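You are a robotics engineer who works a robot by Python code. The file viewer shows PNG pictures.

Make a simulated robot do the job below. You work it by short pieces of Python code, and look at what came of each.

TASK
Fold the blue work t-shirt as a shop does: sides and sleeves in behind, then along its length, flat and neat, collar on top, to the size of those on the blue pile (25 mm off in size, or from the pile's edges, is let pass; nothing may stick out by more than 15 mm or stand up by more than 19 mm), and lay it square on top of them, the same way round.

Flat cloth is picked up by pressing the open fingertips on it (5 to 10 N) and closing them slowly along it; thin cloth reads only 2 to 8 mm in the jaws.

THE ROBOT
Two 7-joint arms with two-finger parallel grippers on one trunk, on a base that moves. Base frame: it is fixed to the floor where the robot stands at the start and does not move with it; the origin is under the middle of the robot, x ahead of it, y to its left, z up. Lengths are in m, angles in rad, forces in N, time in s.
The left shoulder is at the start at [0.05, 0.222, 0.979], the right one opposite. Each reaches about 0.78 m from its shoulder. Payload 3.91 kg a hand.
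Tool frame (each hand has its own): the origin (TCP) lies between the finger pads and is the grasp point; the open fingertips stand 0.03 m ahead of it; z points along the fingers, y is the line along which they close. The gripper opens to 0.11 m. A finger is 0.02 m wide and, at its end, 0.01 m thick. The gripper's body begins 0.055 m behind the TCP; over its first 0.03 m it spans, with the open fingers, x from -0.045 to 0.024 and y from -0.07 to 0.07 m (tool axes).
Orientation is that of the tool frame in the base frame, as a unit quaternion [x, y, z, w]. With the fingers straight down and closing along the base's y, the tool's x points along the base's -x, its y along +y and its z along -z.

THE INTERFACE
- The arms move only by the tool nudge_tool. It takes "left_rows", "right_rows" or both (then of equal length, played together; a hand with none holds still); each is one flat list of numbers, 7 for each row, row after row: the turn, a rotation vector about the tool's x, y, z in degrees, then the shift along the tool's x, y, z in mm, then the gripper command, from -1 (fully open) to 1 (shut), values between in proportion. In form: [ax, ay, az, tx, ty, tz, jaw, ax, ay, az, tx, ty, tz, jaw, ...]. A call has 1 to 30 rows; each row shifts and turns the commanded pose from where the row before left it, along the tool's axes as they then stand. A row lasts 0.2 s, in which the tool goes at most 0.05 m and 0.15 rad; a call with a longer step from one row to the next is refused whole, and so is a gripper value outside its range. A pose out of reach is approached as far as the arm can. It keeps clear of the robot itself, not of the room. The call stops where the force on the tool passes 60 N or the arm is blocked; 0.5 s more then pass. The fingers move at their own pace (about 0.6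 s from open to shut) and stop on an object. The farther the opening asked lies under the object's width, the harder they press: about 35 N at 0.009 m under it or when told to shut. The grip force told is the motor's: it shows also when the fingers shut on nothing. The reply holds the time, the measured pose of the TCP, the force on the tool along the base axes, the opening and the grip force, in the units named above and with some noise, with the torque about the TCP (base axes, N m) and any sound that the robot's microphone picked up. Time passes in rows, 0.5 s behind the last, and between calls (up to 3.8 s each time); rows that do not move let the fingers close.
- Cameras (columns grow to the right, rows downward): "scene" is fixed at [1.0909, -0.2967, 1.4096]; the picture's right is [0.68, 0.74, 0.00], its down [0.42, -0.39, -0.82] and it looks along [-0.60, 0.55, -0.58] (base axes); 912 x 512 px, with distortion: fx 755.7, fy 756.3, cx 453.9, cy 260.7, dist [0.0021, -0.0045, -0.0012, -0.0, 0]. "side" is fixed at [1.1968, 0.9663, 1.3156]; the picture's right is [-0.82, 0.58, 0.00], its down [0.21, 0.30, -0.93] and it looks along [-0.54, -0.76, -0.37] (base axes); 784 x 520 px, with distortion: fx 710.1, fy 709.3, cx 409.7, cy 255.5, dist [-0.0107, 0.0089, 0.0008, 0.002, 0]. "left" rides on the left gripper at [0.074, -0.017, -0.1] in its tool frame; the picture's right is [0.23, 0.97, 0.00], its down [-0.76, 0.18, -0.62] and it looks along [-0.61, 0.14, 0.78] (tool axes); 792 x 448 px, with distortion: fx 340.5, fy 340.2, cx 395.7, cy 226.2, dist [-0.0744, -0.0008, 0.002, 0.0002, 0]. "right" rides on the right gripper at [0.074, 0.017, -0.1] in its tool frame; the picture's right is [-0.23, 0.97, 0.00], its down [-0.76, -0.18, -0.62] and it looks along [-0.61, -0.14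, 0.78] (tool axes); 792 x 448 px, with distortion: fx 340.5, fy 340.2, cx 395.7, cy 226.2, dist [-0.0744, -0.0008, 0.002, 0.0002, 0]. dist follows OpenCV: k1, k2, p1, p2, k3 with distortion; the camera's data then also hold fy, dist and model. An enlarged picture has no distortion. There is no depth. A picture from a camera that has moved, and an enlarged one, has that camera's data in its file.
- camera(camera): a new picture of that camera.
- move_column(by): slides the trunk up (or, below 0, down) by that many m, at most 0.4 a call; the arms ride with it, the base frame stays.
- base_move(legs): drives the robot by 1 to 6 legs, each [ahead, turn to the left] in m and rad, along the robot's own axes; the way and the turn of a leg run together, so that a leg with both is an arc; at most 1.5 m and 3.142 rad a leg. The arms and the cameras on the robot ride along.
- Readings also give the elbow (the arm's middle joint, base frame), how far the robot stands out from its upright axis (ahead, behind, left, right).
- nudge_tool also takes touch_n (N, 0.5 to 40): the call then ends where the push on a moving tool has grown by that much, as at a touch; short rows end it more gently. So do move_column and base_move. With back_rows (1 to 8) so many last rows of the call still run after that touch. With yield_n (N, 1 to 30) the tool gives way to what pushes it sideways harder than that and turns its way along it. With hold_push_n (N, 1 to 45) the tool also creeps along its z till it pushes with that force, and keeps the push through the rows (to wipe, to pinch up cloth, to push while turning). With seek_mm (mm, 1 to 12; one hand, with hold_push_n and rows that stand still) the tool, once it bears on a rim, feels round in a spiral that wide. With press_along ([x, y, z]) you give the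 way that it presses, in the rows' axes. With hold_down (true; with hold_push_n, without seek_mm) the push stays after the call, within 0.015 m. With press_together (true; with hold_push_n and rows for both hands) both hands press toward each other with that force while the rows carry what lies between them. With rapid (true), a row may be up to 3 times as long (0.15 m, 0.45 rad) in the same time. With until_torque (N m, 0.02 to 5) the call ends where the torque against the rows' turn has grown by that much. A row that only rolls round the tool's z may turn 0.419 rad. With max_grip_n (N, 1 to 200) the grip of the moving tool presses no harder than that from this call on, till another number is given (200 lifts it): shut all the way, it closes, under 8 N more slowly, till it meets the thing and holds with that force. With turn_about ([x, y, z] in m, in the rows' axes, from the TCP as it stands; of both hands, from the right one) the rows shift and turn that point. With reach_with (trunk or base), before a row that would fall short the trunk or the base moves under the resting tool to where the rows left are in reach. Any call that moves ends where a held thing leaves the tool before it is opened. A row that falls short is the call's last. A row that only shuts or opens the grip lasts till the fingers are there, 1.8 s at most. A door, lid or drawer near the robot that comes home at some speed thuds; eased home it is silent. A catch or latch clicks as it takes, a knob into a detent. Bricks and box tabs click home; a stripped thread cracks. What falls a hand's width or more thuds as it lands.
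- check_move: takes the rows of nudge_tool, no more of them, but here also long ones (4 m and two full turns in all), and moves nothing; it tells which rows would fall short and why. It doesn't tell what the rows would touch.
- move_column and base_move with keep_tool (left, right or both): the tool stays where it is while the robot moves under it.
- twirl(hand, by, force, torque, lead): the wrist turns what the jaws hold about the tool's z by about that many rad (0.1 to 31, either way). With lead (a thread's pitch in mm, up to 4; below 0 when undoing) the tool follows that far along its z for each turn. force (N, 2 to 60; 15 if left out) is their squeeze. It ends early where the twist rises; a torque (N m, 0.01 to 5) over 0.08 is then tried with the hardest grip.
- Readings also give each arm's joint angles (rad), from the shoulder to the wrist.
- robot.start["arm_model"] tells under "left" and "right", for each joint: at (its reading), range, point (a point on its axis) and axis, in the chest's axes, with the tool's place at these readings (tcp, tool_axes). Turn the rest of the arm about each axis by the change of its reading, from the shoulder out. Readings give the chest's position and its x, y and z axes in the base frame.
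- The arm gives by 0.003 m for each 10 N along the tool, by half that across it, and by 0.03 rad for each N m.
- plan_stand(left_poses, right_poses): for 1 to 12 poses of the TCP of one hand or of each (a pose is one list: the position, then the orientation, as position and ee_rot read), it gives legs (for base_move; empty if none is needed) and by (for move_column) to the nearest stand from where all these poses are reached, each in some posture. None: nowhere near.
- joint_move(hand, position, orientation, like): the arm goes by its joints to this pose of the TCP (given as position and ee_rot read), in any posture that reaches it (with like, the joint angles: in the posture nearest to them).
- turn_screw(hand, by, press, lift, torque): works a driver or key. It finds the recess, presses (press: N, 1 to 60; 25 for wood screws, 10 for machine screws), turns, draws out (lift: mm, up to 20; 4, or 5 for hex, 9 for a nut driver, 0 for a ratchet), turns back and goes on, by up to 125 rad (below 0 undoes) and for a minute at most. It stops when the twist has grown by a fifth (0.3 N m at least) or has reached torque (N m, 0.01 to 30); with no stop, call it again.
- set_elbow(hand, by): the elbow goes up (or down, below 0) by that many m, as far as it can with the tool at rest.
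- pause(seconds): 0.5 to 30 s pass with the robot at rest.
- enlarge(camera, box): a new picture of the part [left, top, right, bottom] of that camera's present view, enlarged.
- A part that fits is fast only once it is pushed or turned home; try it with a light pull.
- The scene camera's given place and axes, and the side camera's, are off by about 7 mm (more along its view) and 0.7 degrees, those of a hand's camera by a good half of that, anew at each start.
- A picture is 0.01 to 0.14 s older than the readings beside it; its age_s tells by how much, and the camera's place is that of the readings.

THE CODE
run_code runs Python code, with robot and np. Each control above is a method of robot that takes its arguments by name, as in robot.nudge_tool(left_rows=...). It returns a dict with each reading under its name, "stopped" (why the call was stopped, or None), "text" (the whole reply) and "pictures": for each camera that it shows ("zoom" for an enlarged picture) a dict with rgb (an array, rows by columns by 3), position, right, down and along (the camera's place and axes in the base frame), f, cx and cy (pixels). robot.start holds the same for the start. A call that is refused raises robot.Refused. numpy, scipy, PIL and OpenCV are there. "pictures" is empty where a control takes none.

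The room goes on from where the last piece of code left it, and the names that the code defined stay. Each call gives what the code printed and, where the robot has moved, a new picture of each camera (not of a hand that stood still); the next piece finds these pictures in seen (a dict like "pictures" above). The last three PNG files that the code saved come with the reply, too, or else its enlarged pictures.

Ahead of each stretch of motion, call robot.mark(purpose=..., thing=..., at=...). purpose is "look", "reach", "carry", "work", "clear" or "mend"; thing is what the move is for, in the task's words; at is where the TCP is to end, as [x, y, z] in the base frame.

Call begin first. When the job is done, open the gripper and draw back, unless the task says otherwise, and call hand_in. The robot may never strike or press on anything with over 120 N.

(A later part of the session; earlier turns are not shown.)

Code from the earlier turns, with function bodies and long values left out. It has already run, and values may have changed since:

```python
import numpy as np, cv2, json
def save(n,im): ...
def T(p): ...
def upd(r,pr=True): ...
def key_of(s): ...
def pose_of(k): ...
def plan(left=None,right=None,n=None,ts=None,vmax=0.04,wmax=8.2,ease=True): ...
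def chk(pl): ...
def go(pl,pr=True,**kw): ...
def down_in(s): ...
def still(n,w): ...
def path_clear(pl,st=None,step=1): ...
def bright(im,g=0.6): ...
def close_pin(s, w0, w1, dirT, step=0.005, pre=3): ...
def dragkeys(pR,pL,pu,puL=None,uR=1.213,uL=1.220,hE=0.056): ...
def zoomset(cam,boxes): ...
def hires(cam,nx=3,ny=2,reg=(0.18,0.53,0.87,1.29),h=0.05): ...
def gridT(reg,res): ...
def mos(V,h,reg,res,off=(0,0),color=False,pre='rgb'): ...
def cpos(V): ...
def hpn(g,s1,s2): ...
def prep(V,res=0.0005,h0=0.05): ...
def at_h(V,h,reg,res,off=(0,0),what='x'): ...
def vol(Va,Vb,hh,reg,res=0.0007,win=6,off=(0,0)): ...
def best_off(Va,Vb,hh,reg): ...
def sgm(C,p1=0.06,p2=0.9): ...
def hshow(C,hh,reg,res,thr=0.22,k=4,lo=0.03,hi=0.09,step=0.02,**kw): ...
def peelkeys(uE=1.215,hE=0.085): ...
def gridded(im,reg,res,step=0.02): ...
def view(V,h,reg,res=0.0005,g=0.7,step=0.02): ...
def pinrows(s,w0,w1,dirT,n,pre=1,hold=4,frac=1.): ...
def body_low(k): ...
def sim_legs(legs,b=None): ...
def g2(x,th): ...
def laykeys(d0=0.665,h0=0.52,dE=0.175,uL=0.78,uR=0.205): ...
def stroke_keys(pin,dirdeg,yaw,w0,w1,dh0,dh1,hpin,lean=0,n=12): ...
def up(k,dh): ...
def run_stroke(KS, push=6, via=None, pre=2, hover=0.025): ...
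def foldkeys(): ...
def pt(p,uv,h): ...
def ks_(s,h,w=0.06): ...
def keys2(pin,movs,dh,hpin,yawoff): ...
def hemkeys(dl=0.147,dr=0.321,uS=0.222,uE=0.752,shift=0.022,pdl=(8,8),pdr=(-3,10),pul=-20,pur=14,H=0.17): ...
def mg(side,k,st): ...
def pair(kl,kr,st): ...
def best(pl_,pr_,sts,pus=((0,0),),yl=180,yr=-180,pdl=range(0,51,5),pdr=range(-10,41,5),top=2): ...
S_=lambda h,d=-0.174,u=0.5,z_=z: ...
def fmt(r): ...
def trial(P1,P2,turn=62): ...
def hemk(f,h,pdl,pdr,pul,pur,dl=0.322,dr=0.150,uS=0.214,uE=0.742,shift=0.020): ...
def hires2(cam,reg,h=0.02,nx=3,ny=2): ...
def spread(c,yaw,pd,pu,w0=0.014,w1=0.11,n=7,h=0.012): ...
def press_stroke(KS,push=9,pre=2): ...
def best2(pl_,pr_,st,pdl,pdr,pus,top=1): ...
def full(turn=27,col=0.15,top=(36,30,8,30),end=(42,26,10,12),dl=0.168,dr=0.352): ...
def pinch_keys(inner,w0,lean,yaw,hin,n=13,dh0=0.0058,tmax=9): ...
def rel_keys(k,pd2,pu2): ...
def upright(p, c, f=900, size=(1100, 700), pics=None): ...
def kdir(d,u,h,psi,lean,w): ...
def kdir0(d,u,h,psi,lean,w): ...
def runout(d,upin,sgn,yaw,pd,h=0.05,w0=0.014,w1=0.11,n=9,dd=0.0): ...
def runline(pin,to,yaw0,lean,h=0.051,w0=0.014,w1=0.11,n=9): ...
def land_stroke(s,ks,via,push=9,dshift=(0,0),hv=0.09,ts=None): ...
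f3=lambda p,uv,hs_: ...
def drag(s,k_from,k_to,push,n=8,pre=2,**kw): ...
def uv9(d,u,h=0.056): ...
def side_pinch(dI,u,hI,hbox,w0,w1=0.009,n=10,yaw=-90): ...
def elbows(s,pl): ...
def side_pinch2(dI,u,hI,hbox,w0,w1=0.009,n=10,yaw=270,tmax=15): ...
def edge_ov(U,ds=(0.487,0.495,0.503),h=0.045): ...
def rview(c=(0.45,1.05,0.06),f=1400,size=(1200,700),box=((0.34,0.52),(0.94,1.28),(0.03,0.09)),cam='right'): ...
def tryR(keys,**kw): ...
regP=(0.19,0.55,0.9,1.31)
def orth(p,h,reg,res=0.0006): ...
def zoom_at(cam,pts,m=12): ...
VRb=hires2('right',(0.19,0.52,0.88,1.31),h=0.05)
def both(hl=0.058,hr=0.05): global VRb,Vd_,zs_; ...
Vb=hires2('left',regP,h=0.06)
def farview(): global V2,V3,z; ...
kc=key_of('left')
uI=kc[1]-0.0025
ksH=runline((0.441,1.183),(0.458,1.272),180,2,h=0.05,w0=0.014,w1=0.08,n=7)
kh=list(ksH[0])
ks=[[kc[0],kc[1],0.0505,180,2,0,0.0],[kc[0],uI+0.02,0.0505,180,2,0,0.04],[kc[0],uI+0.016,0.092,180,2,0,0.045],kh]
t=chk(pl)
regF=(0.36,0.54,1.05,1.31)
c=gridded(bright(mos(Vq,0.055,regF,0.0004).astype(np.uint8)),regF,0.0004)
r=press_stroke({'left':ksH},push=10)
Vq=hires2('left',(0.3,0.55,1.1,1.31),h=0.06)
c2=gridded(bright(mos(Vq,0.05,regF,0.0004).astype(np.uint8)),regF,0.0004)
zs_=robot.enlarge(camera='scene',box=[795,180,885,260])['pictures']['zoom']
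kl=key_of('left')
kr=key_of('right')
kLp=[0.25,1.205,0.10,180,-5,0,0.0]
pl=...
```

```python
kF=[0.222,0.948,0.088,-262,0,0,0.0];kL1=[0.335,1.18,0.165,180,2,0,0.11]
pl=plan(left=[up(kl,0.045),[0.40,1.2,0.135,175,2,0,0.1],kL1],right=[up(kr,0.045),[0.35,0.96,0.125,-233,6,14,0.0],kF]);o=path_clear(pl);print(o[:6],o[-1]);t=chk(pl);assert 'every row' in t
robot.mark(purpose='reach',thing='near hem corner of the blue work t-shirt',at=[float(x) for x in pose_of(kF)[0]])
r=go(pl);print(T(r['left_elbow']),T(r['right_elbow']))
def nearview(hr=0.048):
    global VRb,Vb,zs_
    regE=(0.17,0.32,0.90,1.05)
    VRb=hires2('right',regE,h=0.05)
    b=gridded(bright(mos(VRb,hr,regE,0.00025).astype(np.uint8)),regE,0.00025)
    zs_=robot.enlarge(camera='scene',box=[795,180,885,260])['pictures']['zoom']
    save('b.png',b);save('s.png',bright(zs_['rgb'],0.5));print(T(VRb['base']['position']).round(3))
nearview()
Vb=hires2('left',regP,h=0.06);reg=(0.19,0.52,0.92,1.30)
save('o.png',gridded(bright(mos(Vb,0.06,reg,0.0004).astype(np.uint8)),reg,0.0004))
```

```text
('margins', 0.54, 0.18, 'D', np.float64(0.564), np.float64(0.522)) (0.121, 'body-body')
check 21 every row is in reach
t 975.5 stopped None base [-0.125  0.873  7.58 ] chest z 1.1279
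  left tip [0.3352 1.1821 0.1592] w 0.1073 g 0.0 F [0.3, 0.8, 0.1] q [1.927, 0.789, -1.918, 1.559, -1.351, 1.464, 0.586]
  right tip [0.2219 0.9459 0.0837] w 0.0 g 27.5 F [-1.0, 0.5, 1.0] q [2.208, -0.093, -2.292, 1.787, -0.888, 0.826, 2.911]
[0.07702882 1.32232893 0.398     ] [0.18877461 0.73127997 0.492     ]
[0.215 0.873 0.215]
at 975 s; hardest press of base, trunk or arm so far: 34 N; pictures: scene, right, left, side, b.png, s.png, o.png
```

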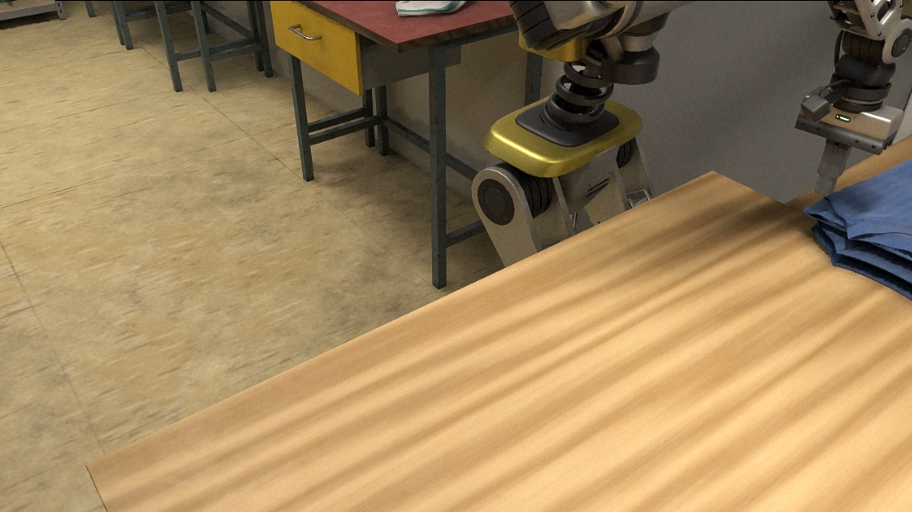

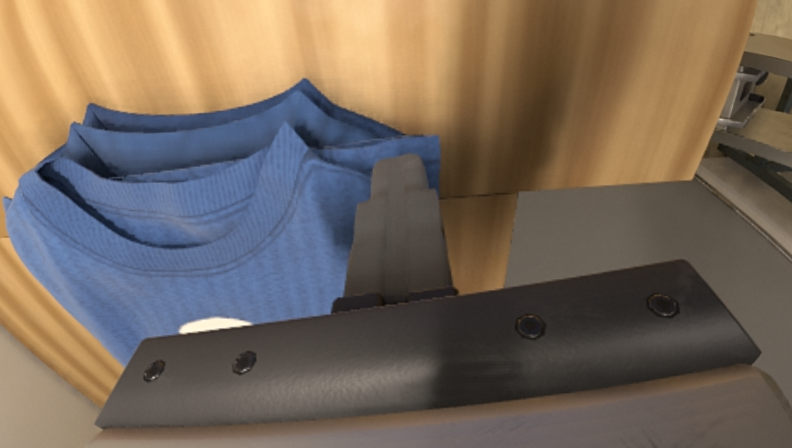

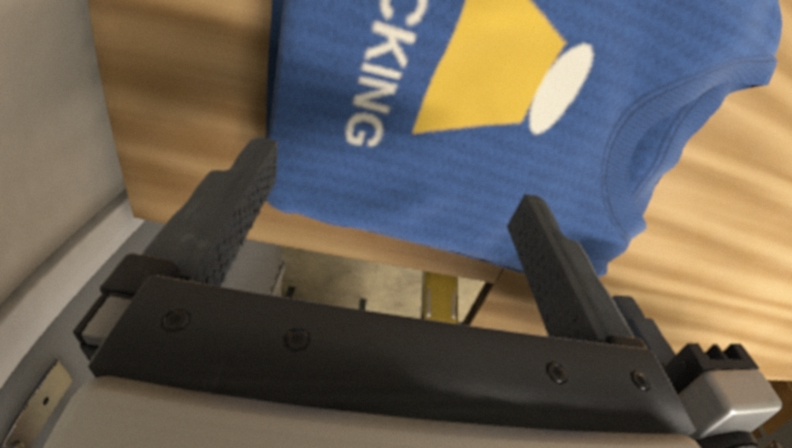

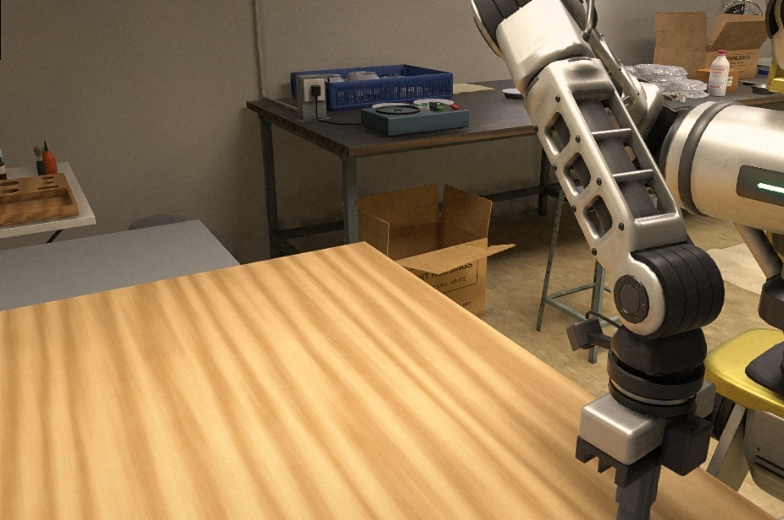

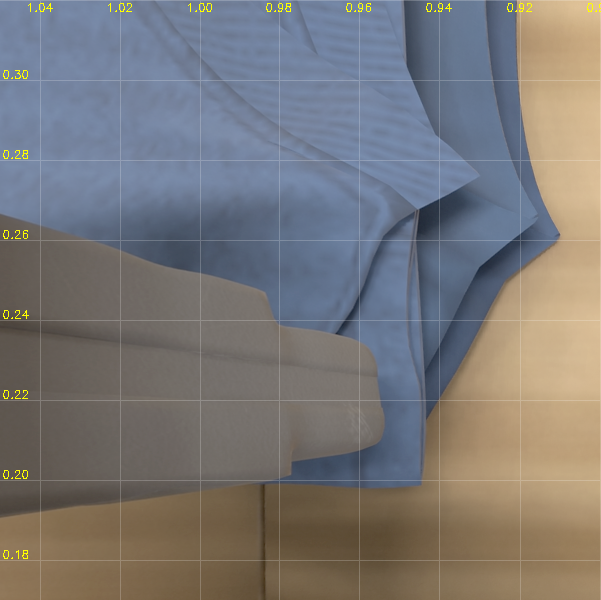

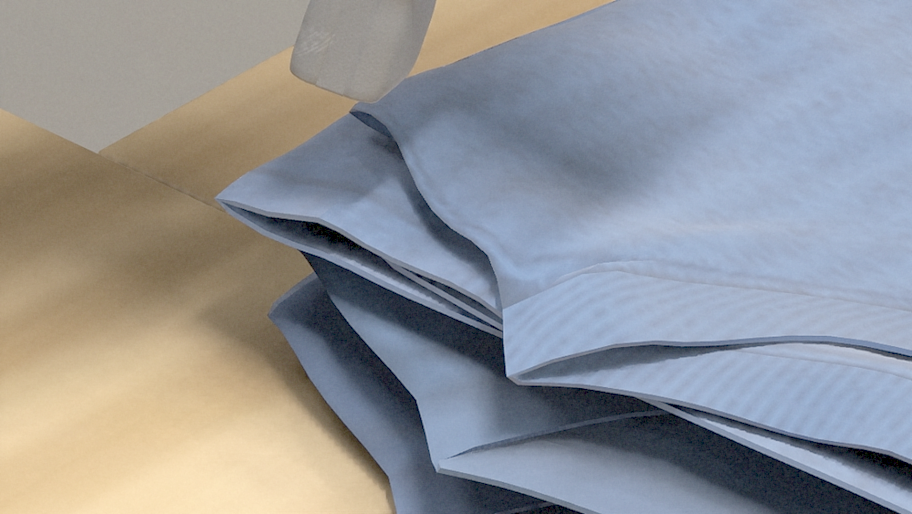

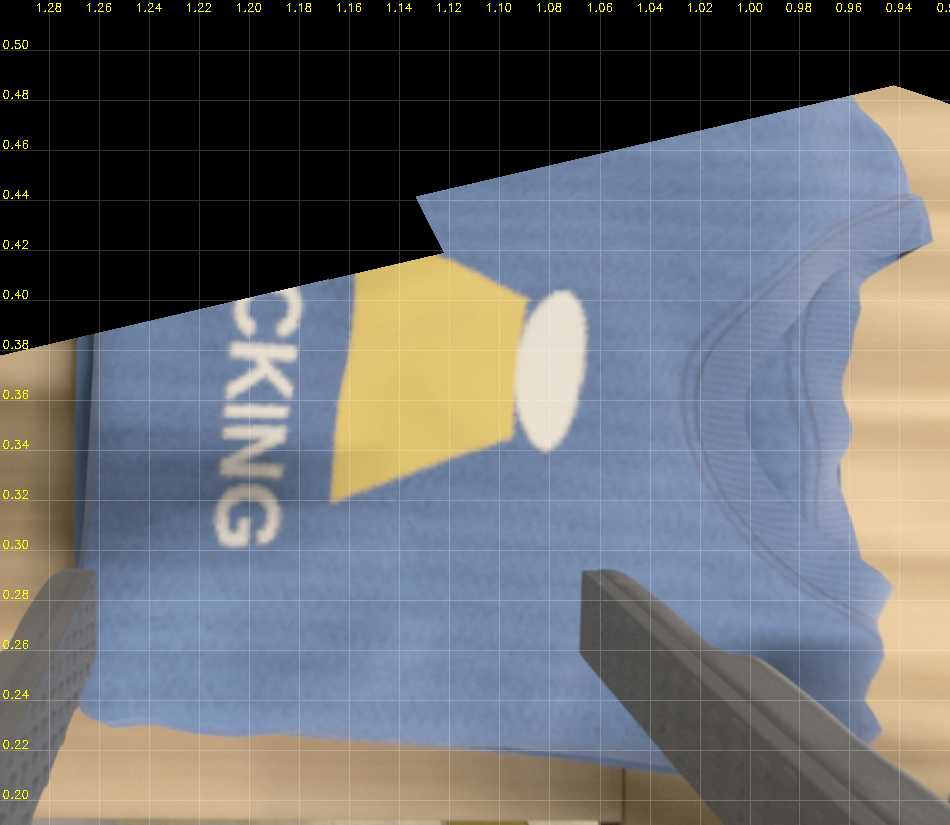

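```python
kA=np.array([0.2225,0.950,0.046,-262,0,0,0.0]);kB=kA.copy();kB[0]+=0.021;kB[1]+=0.001
ks=[list(kA+(kB-kA)*f) for f in np.linspace(0,1,7)]
robot.mark(purpose='work',thing='tuck the near hem corner of the blue work t-shirt in',at=[float(x) for x in pose_of(kB)[0]])
r=press_stroke({'right':ks},push=6,pre=3)
nearview(0.046)
```

```text
t 978.9 stopped None base [-0.125  0.873  7.58 ] chest z 1.1279
  left tip [0.3347 1.1821 0.1589] w 0.1073 g 0.1 F [0.2, 1.1, 0.4] q [1.925, 0.789, -1.918, 1.559, -1.351, 1.463, 0.586]
  right tip [0.2409 0.9525 0.0417] w 0.0 g 26.8 F [-4.7, 0.7, 5.4] q [2.094, -0.141, -2.365, 1.688, -0.929, 0.766, 2.882]
[0.234 0.878 0.172]
at 979 s; hardest press of base, trunk or arm so far: 34 N; pictures: scene, right, side, b.png, s.png
```

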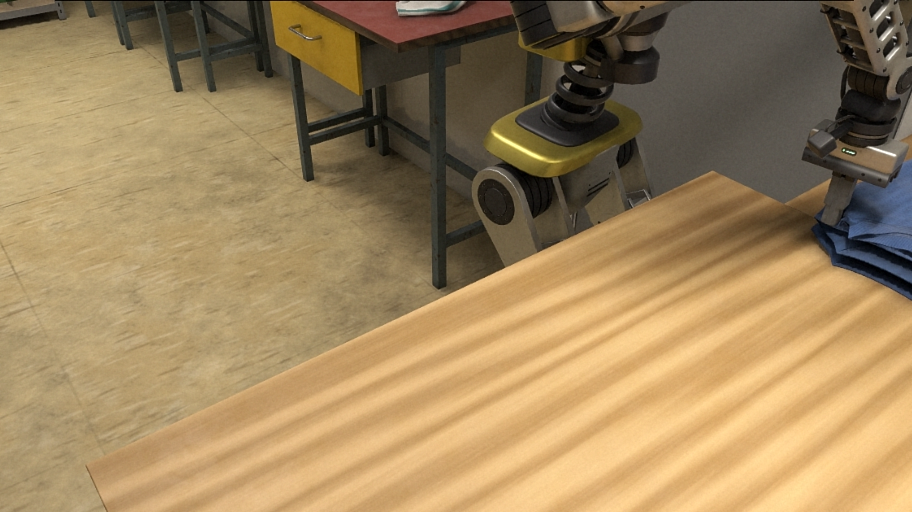

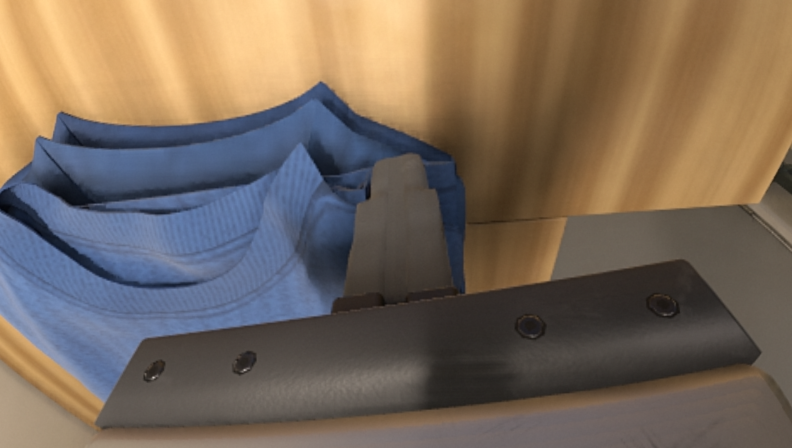

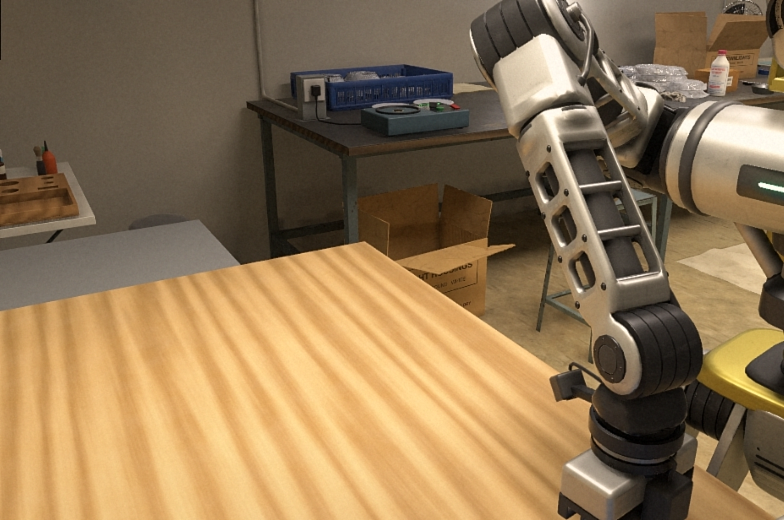

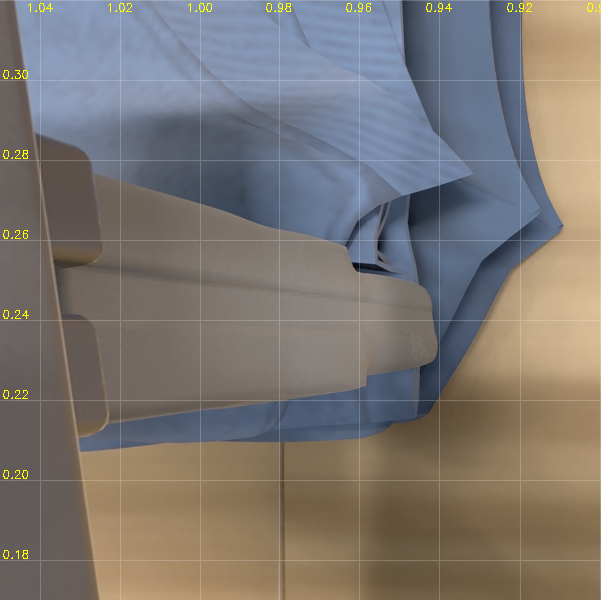

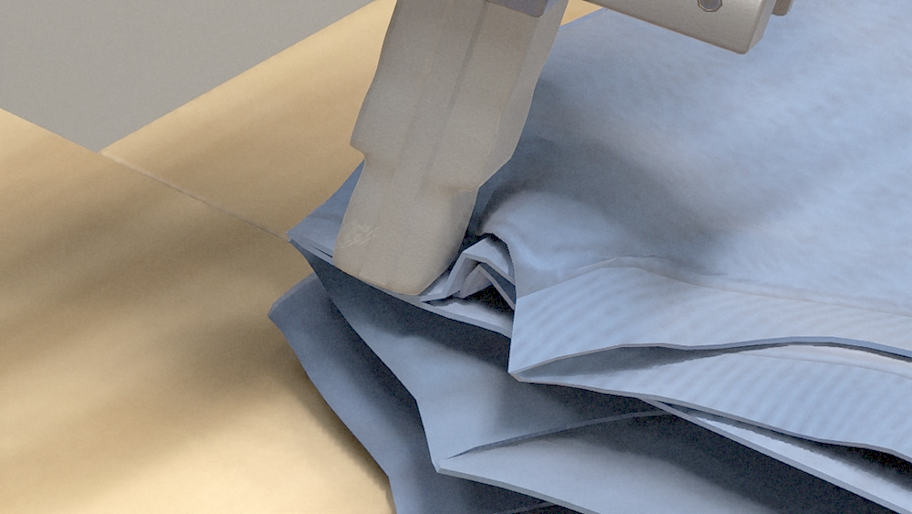

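```python
kr=key_of('right')
kN0=[0.236,1.065,0.052,-260,-3,18,0.0];khR=up(kN0,0.045)
kLp=[0.252,1.215,0.095,180,-4,0,0.0]
pl=plan(left=[kLp],right=[up(kr,0.05),khR]);o=path_clear(pl);print(o[:6],o[-1],elbows('left',pl)[-1]);t=chk(pl)
kN1=list(kN0);kN1[1]=0.975
pl2=plan(left=[kLp,up(kLp,-0.048),up(kLp,-0.048),up(kLp,-0.048)],right=[up(kr,0.05),khR,kN0,kN1],n=30);o=path_clear(pl2);print(o[:6],o[-1]);t=chk(pl2)
```

```text
('margins', 0.55, 0.22, 'D', np.float64(0.436), np.float64(0.448)) (0.059, 'body-body') [0.026 1.365 0.366]
check 7 every row is in reach
('margins', 0.54, 0.17, 'D', np.float64(0.436), np.float64(0.452)) (0.059, 'body-body')
check 30 every row is in reach
at 979 s; hardest press of base, trunk or arm so far: 34 N; pictures: scene, side
```

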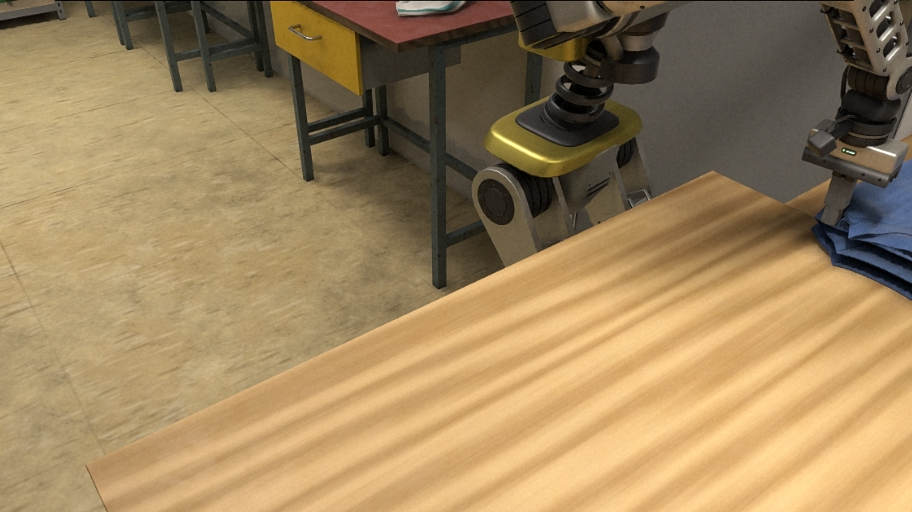

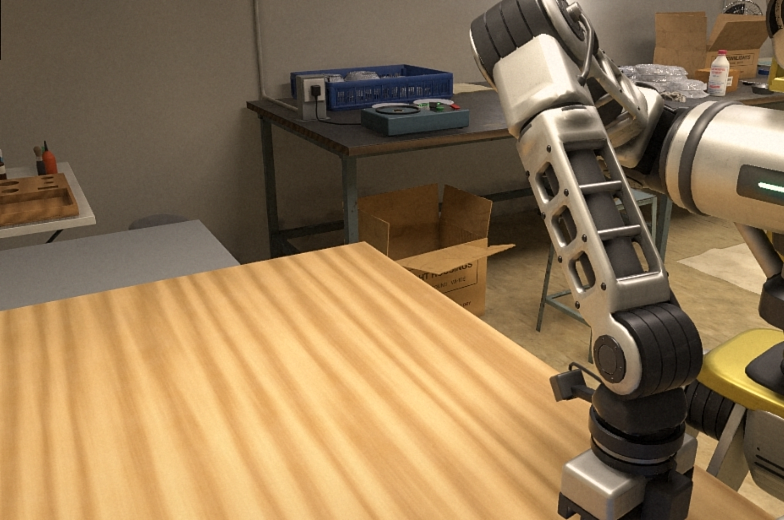

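```python
robot.mark(purpose='reach',thing='near side of the blue work t-shirt',at=[float(x) for x in pose_of(kLp)[0]])
r=upd(robot.set_elbow(hand='left',by=0.05),False)
kr=key_of('right')
pl=plan(left=[[0.31,1.19,0.14,180,0,0,0.07],kLp],right=[up(kr,0.05),khR]);o=path_clear(pl);print(o[:6],o[-1]);t=chk(pl);assert 'every row' in t
r=go(pl);print(T(r['left_elbow']))
nearview(0.05)
```

```text
('margins', 0.54, 0.22, 'D', np.float64(0.441), np.float64(0.448)) (0.059, 'body-body')
check 7 every row is in reach
t 982.4 stopped None base [-0.125  0.873  7.58 ] chest z 1.1289
  left tip [0.252  1.2153 0.0949] w 0.0 g 27.4 F [-0.2, 1.0, 0.3] q [2.009, 0.976, -2.189, 1.812, -1.346, 1.339, 0.597]
  right tip [0.239  1.0639 0.0941] w 0.0 g 27.7 F [-0.5, 0.7, 1.2] q [2.033, -0.143, -2.173, 1.515, -0.855, 0.712, 2.787]
[0.02861726 1.35587474 0.394     ]
[0.24  0.953 0.196]
at 982 s; hardest press of base, trunk or arm so far: 34 N; pictures: scene, right, left, side, b.png, s.png
```

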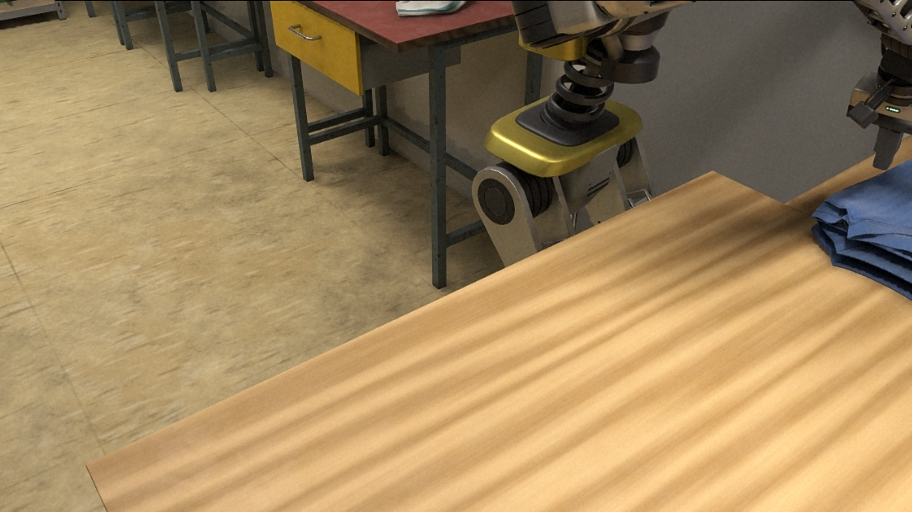

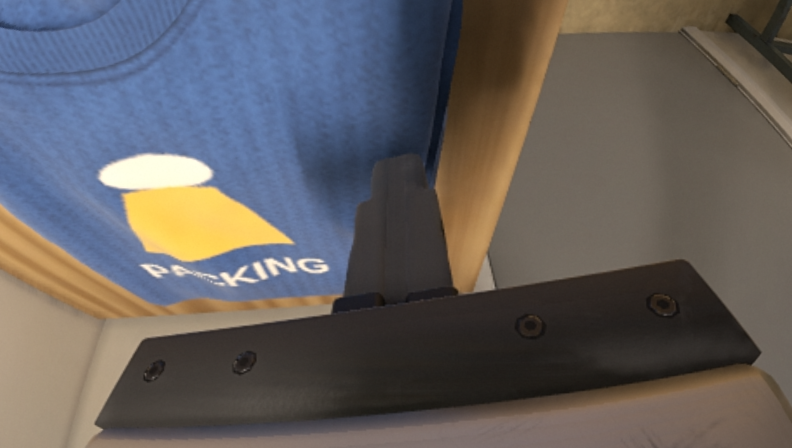

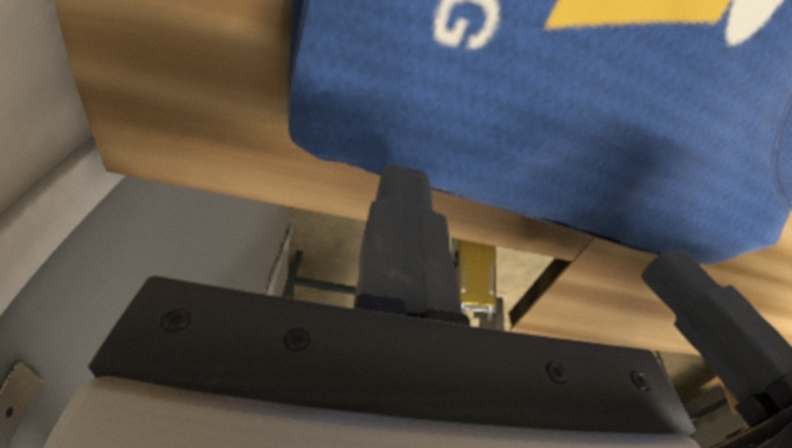

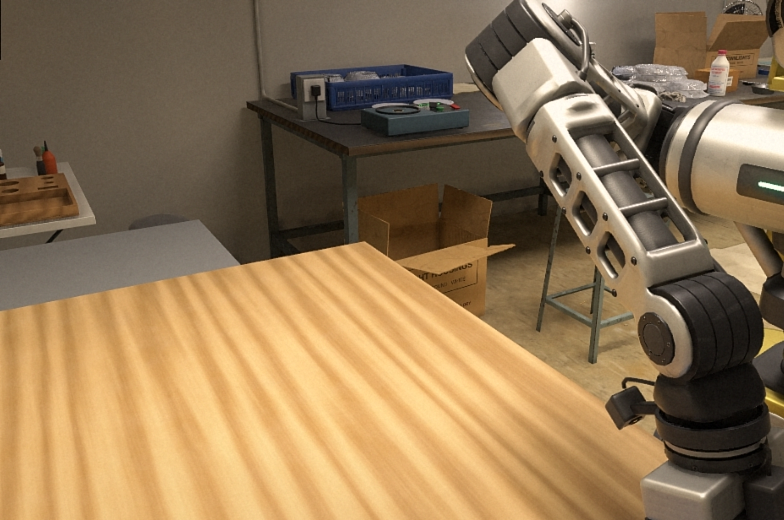

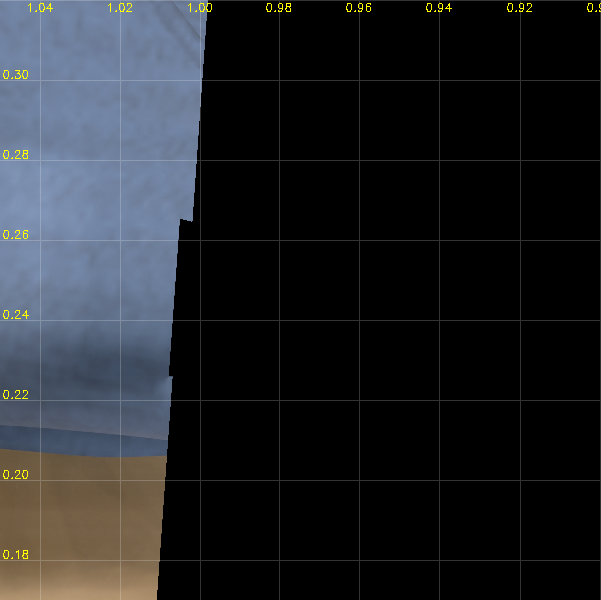

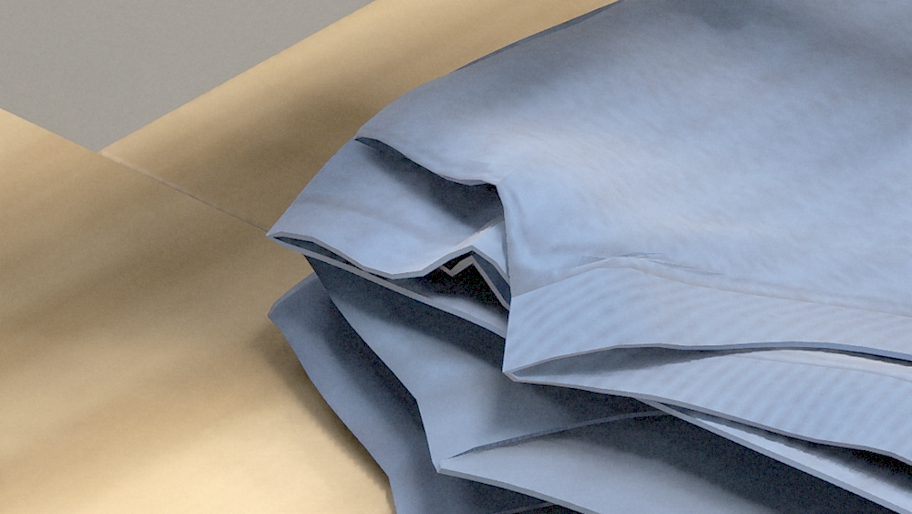

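```python
kp=up(kLp,-0.044)
robot.mark(purpose='work',thing='hold the blue work t-shirt down near its fold',at=[float(x) for x in pose_of(kp)[0]])
r=go(plan(left=[kp],n=4),pr=False);print(r['stopped'])
r=upd(robot.nudge_tool(left_rows=still(3,0.0),hold_push_n=12,press_along=down_in('left'),hold_down=True));print(T(r['left_elbow']))
kN0=np.array([0.234,1.065,0.052,-260,-3,18,0.0]);kN1=kN0.copy();kN1[1]=0.99;kN1[0]=0.235
ks=[list(kN0+(kN1-kN0)*f) for f in np.linspace(0,1,10)]
robot.mark(purpose='work',thing='press the near shoulder of the blue work t-shirt flat',at=[float(x) for x in pose_of(kN1)[0]])
r=press_stroke({'right':ks},push=8)
nearview(0.05)
```

```text
None
t 984.5 stopped None base [-0.125  0.873  7.58 ] chest z 1.1287
  left tip [0.2524 1.2151 0.0467] w 0.0 g 27.0 F [-2.3, 2.2, 9.5] q [1.852, 0.972, -2.149, 1.787, -1.442, 1.264, 0.607]
  right tip [0.2384 1.0635 0.0942] w 0.0 g 27.3 F [-0.4, -0.2, 0.5] q [2.033, -0.143, -2.173, 1.515, -0.855, 0.712, 2.787]
[0.03767158 1.35573563 0.367     ]
t 989.3 stopped None base [-0.125  0.873  7.58 ] chest z 1.1286
  left tip [0.2522 1.2147 0.0464] w 0.0 g 27.1 F [-1.1, 1.9, 11.4] q [1.85, 0.972, -2.147, 1.789, -1.443, 1.26, 0.609]
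  right tip [0.2357 0.9935 0.0486] w 0.0 g 27.3 F [-1.9, 4.8, 7.5] q [2.044, -0.012, -2.339, 1.763, -0.953, 0.475, 2.798]
[0.236 0.881 0.147]
at 990 s; hardest press of base, trunk or arm so far: 34 N; pictures: scene, right, left, side, b.png, s.png
```

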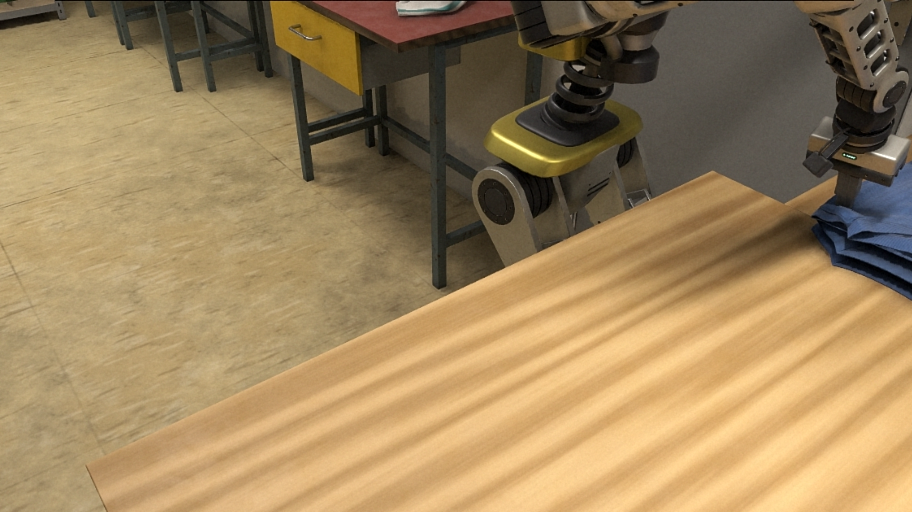

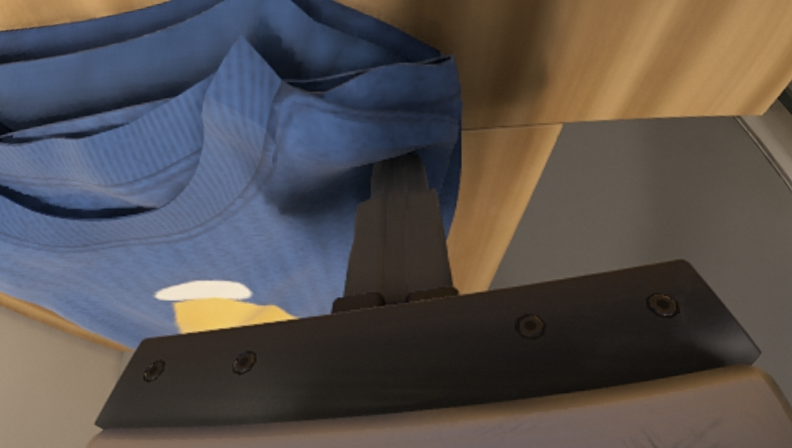

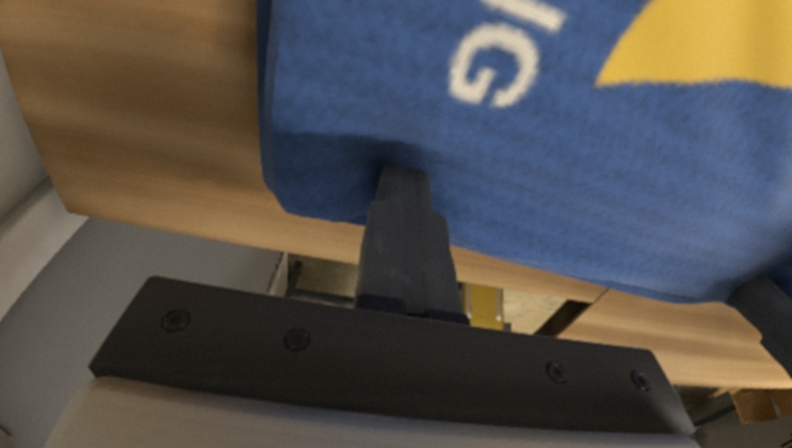

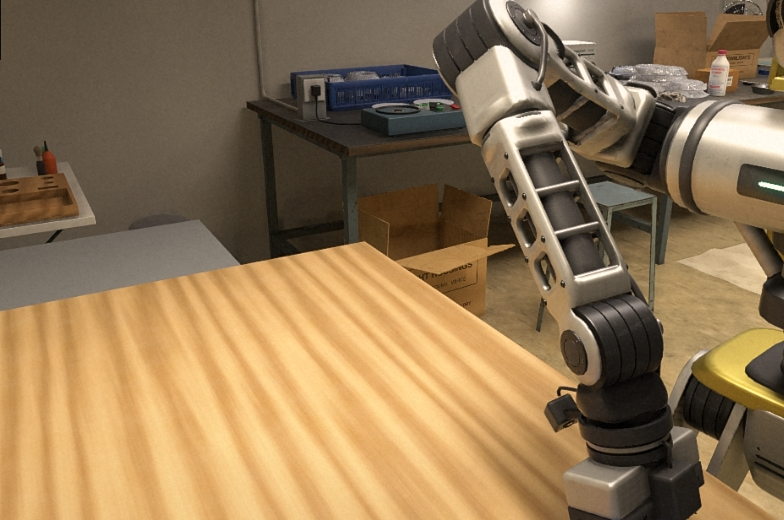

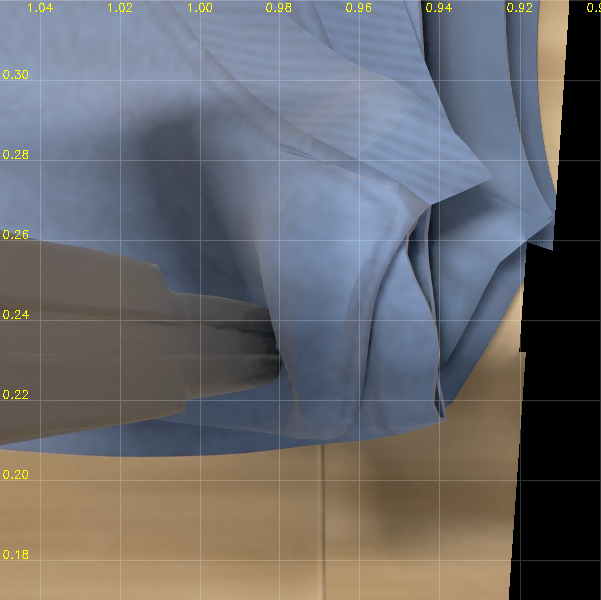

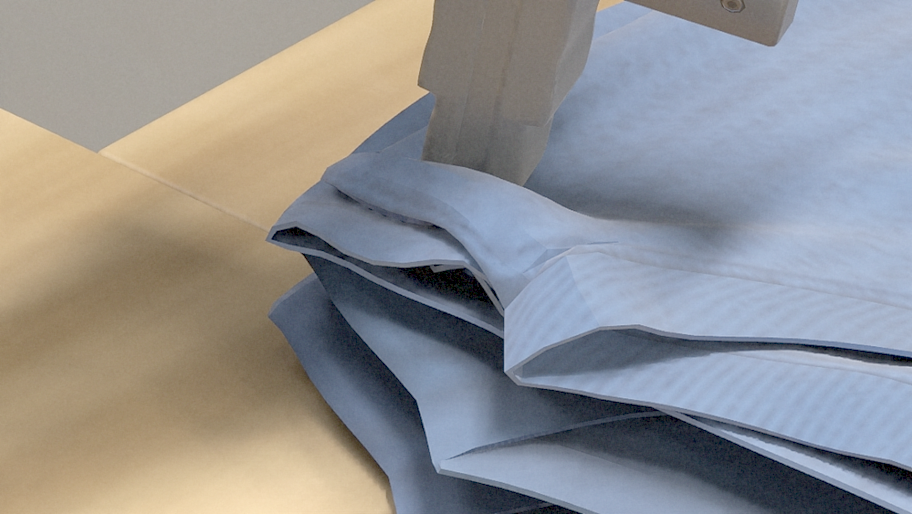

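```python
k0=kN1.copy();k0[2]=key_of('right')[2];k1=k0.copy();k1[1]-=0.023;k1[0]+=0.001
robot.mark(purpose='work',thing='press the near shoulder of the blue work t-shirt flat',at=[float(x) for x in pose_of(k1)[0]])
r=drag('right',k0,k1,8,n=5,pre=1,hold_down=True)
nearview(0.048)
```

```text
t 991.6 stopped None base [-0.125  0.873  7.58 ] chest z 1.1286
  left tip [0.2522 1.2146 0.0465] w 0.0 g 26.7 F [-1.2, 1.8, 11.1] q [1.85, 0.972, -2.147, 1.791, -1.443, 1.26, 0.609]
  right tip [0.2369 0.971  0.0471] w 0.0 g 27.0 F [-0.4, 5.9, 7.8] q [2.061, 0.04, -2.372, 1.824, -0.969, 0.45, 2.78]
[0.238 0.858 0.146]
at 992 s; hardest press of base, trunk or arm so far: 34 N; pictures: scene, right, side, b.png, s.png
```

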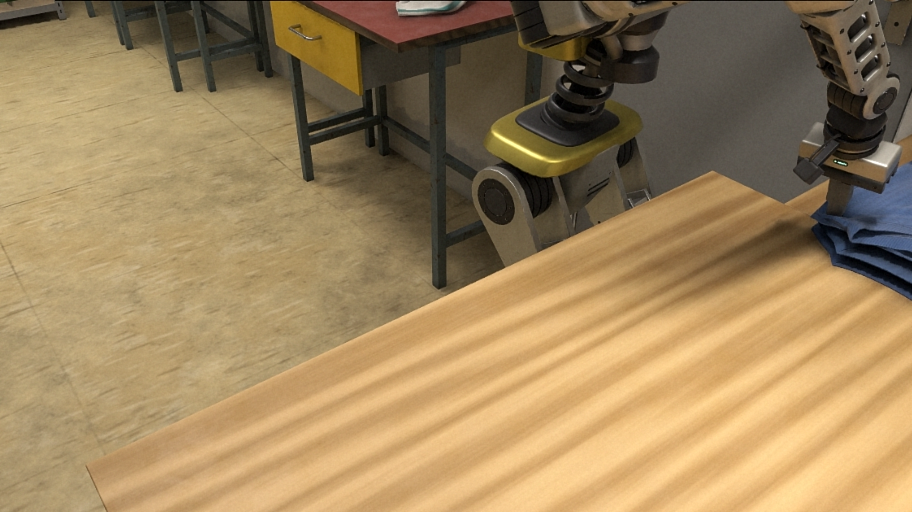

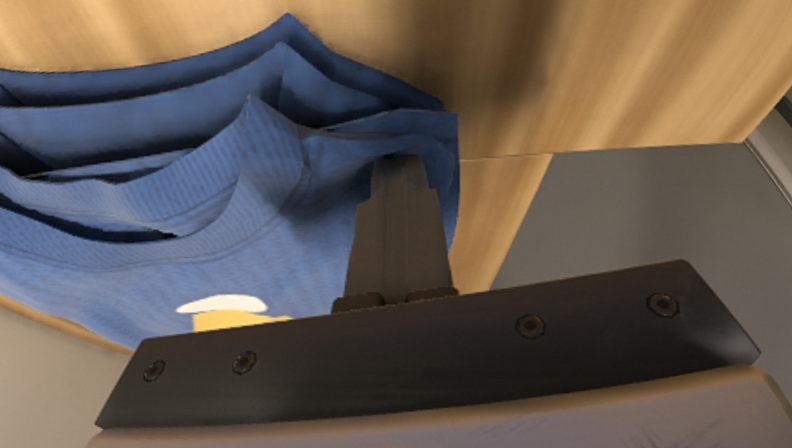

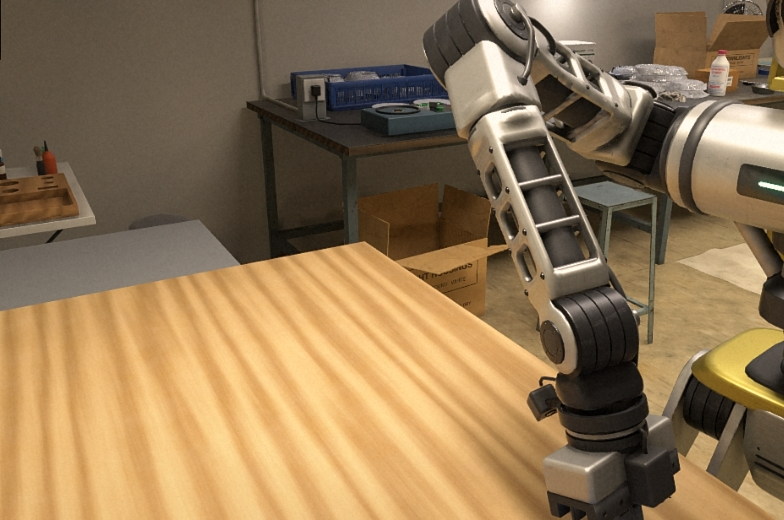

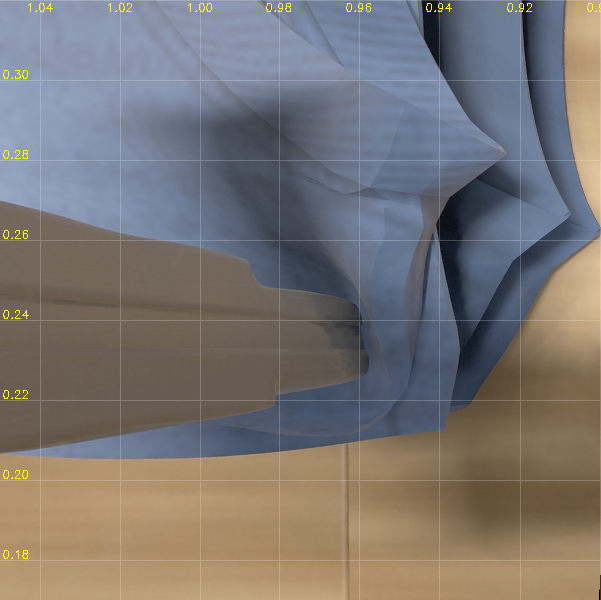

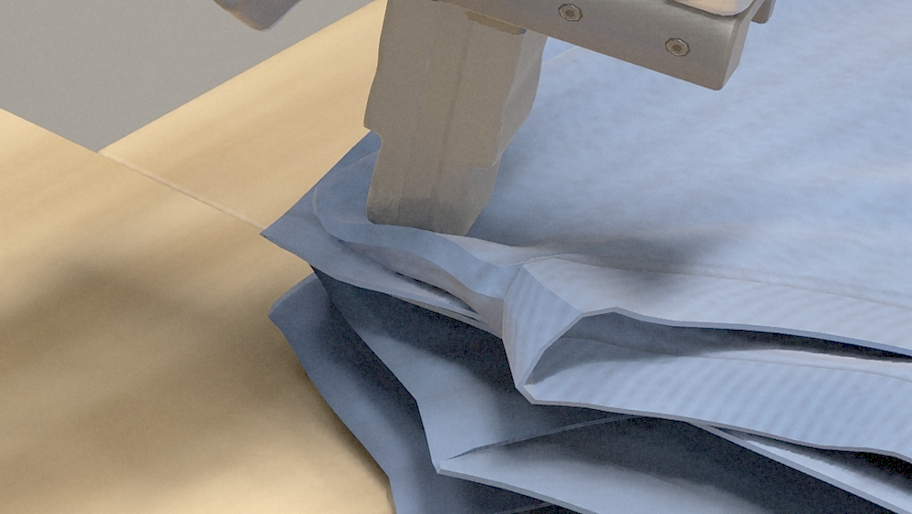

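```python
kl=key_of('left');kr=key_of('right')
kL1=[0.335,1.185,0.175,180,2,0,0.11];kR1=[0.28,0.965,0.16,-258,0,6,0.11]
pl=plan(left=[up(kl,0.035),[0.28,1.205,0.13,180,-2,0,0.04],[0.32,1.19,0.165,180,1,0,0.09],kL1],right=[kr,up(kr,0.03),[0.25,0.968,0.12,-259,-2,12,0.05],kR1]);o=path_clear(pl);print(o[:6],o[-1]);t=chk(pl);assert 'every row' in t
robot.mark(purpose='clear',thing='the blue work t-shirt',at=[float(x) for x in pose_of(kR1)[0]])
r=go(pl)
Vb=hires2('left',regP,h=0.06);VRa=hires2('right',(0.19,0.52,0.88,1.31),h=0.06)
reg=(0.19,0.52,0.92,1.30);regE=(0.19,0.52,0.89,1.2)
save('o.png',gridded(bright(mos(Vb,0.058,reg,0.0004).astype(np.uint8)),reg,0.0004))
save('o2.png',gridded(bright(mos(VRa,0.052,regE,0.0004).astype(np.uint8)),regE,0.0004))
zs_=robot.enlarge(camera='scene',box=[790,150,912,290])['pictures']['zoom'];save('s.png',bright(zs_['rgb']))
print(T(Vb['base']['position']),T(VRa['base']['position']))
```

```text
('margins', 0.52, 0.21, 'D', np.float64(0.446), np.float64(0.435)) (0.102, 'body-body')
check 8 every row is in reach
t 993.7 stopped None base [-0.125  0.873  7.58 ] chest z 1.1275
  left tip [0.3351 1.1853 0.1701] w 0.1097 g 0.0 F [-0.9, 1.9, -0.6] q [2.007, 0.775, -2.005, 1.539, -1.276, 1.438, 0.55]
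  right tip [0.2796 0.9633 0.1569] w 0.11 g 0.1 F [-2.2, -0.9, -0.6] q [2.229, 0.028, -2.208, 1.595, -0.787, 0.991, 2.625]
[0.40400927 1.20360271 0.3028    ] [0.27757041 0.87638733 0.2794    ]
at 994 s; hardest press of base, trunk or arm so far: 34 N; pictures: scene, right, left, side, o.png, o2.png, s.png
```

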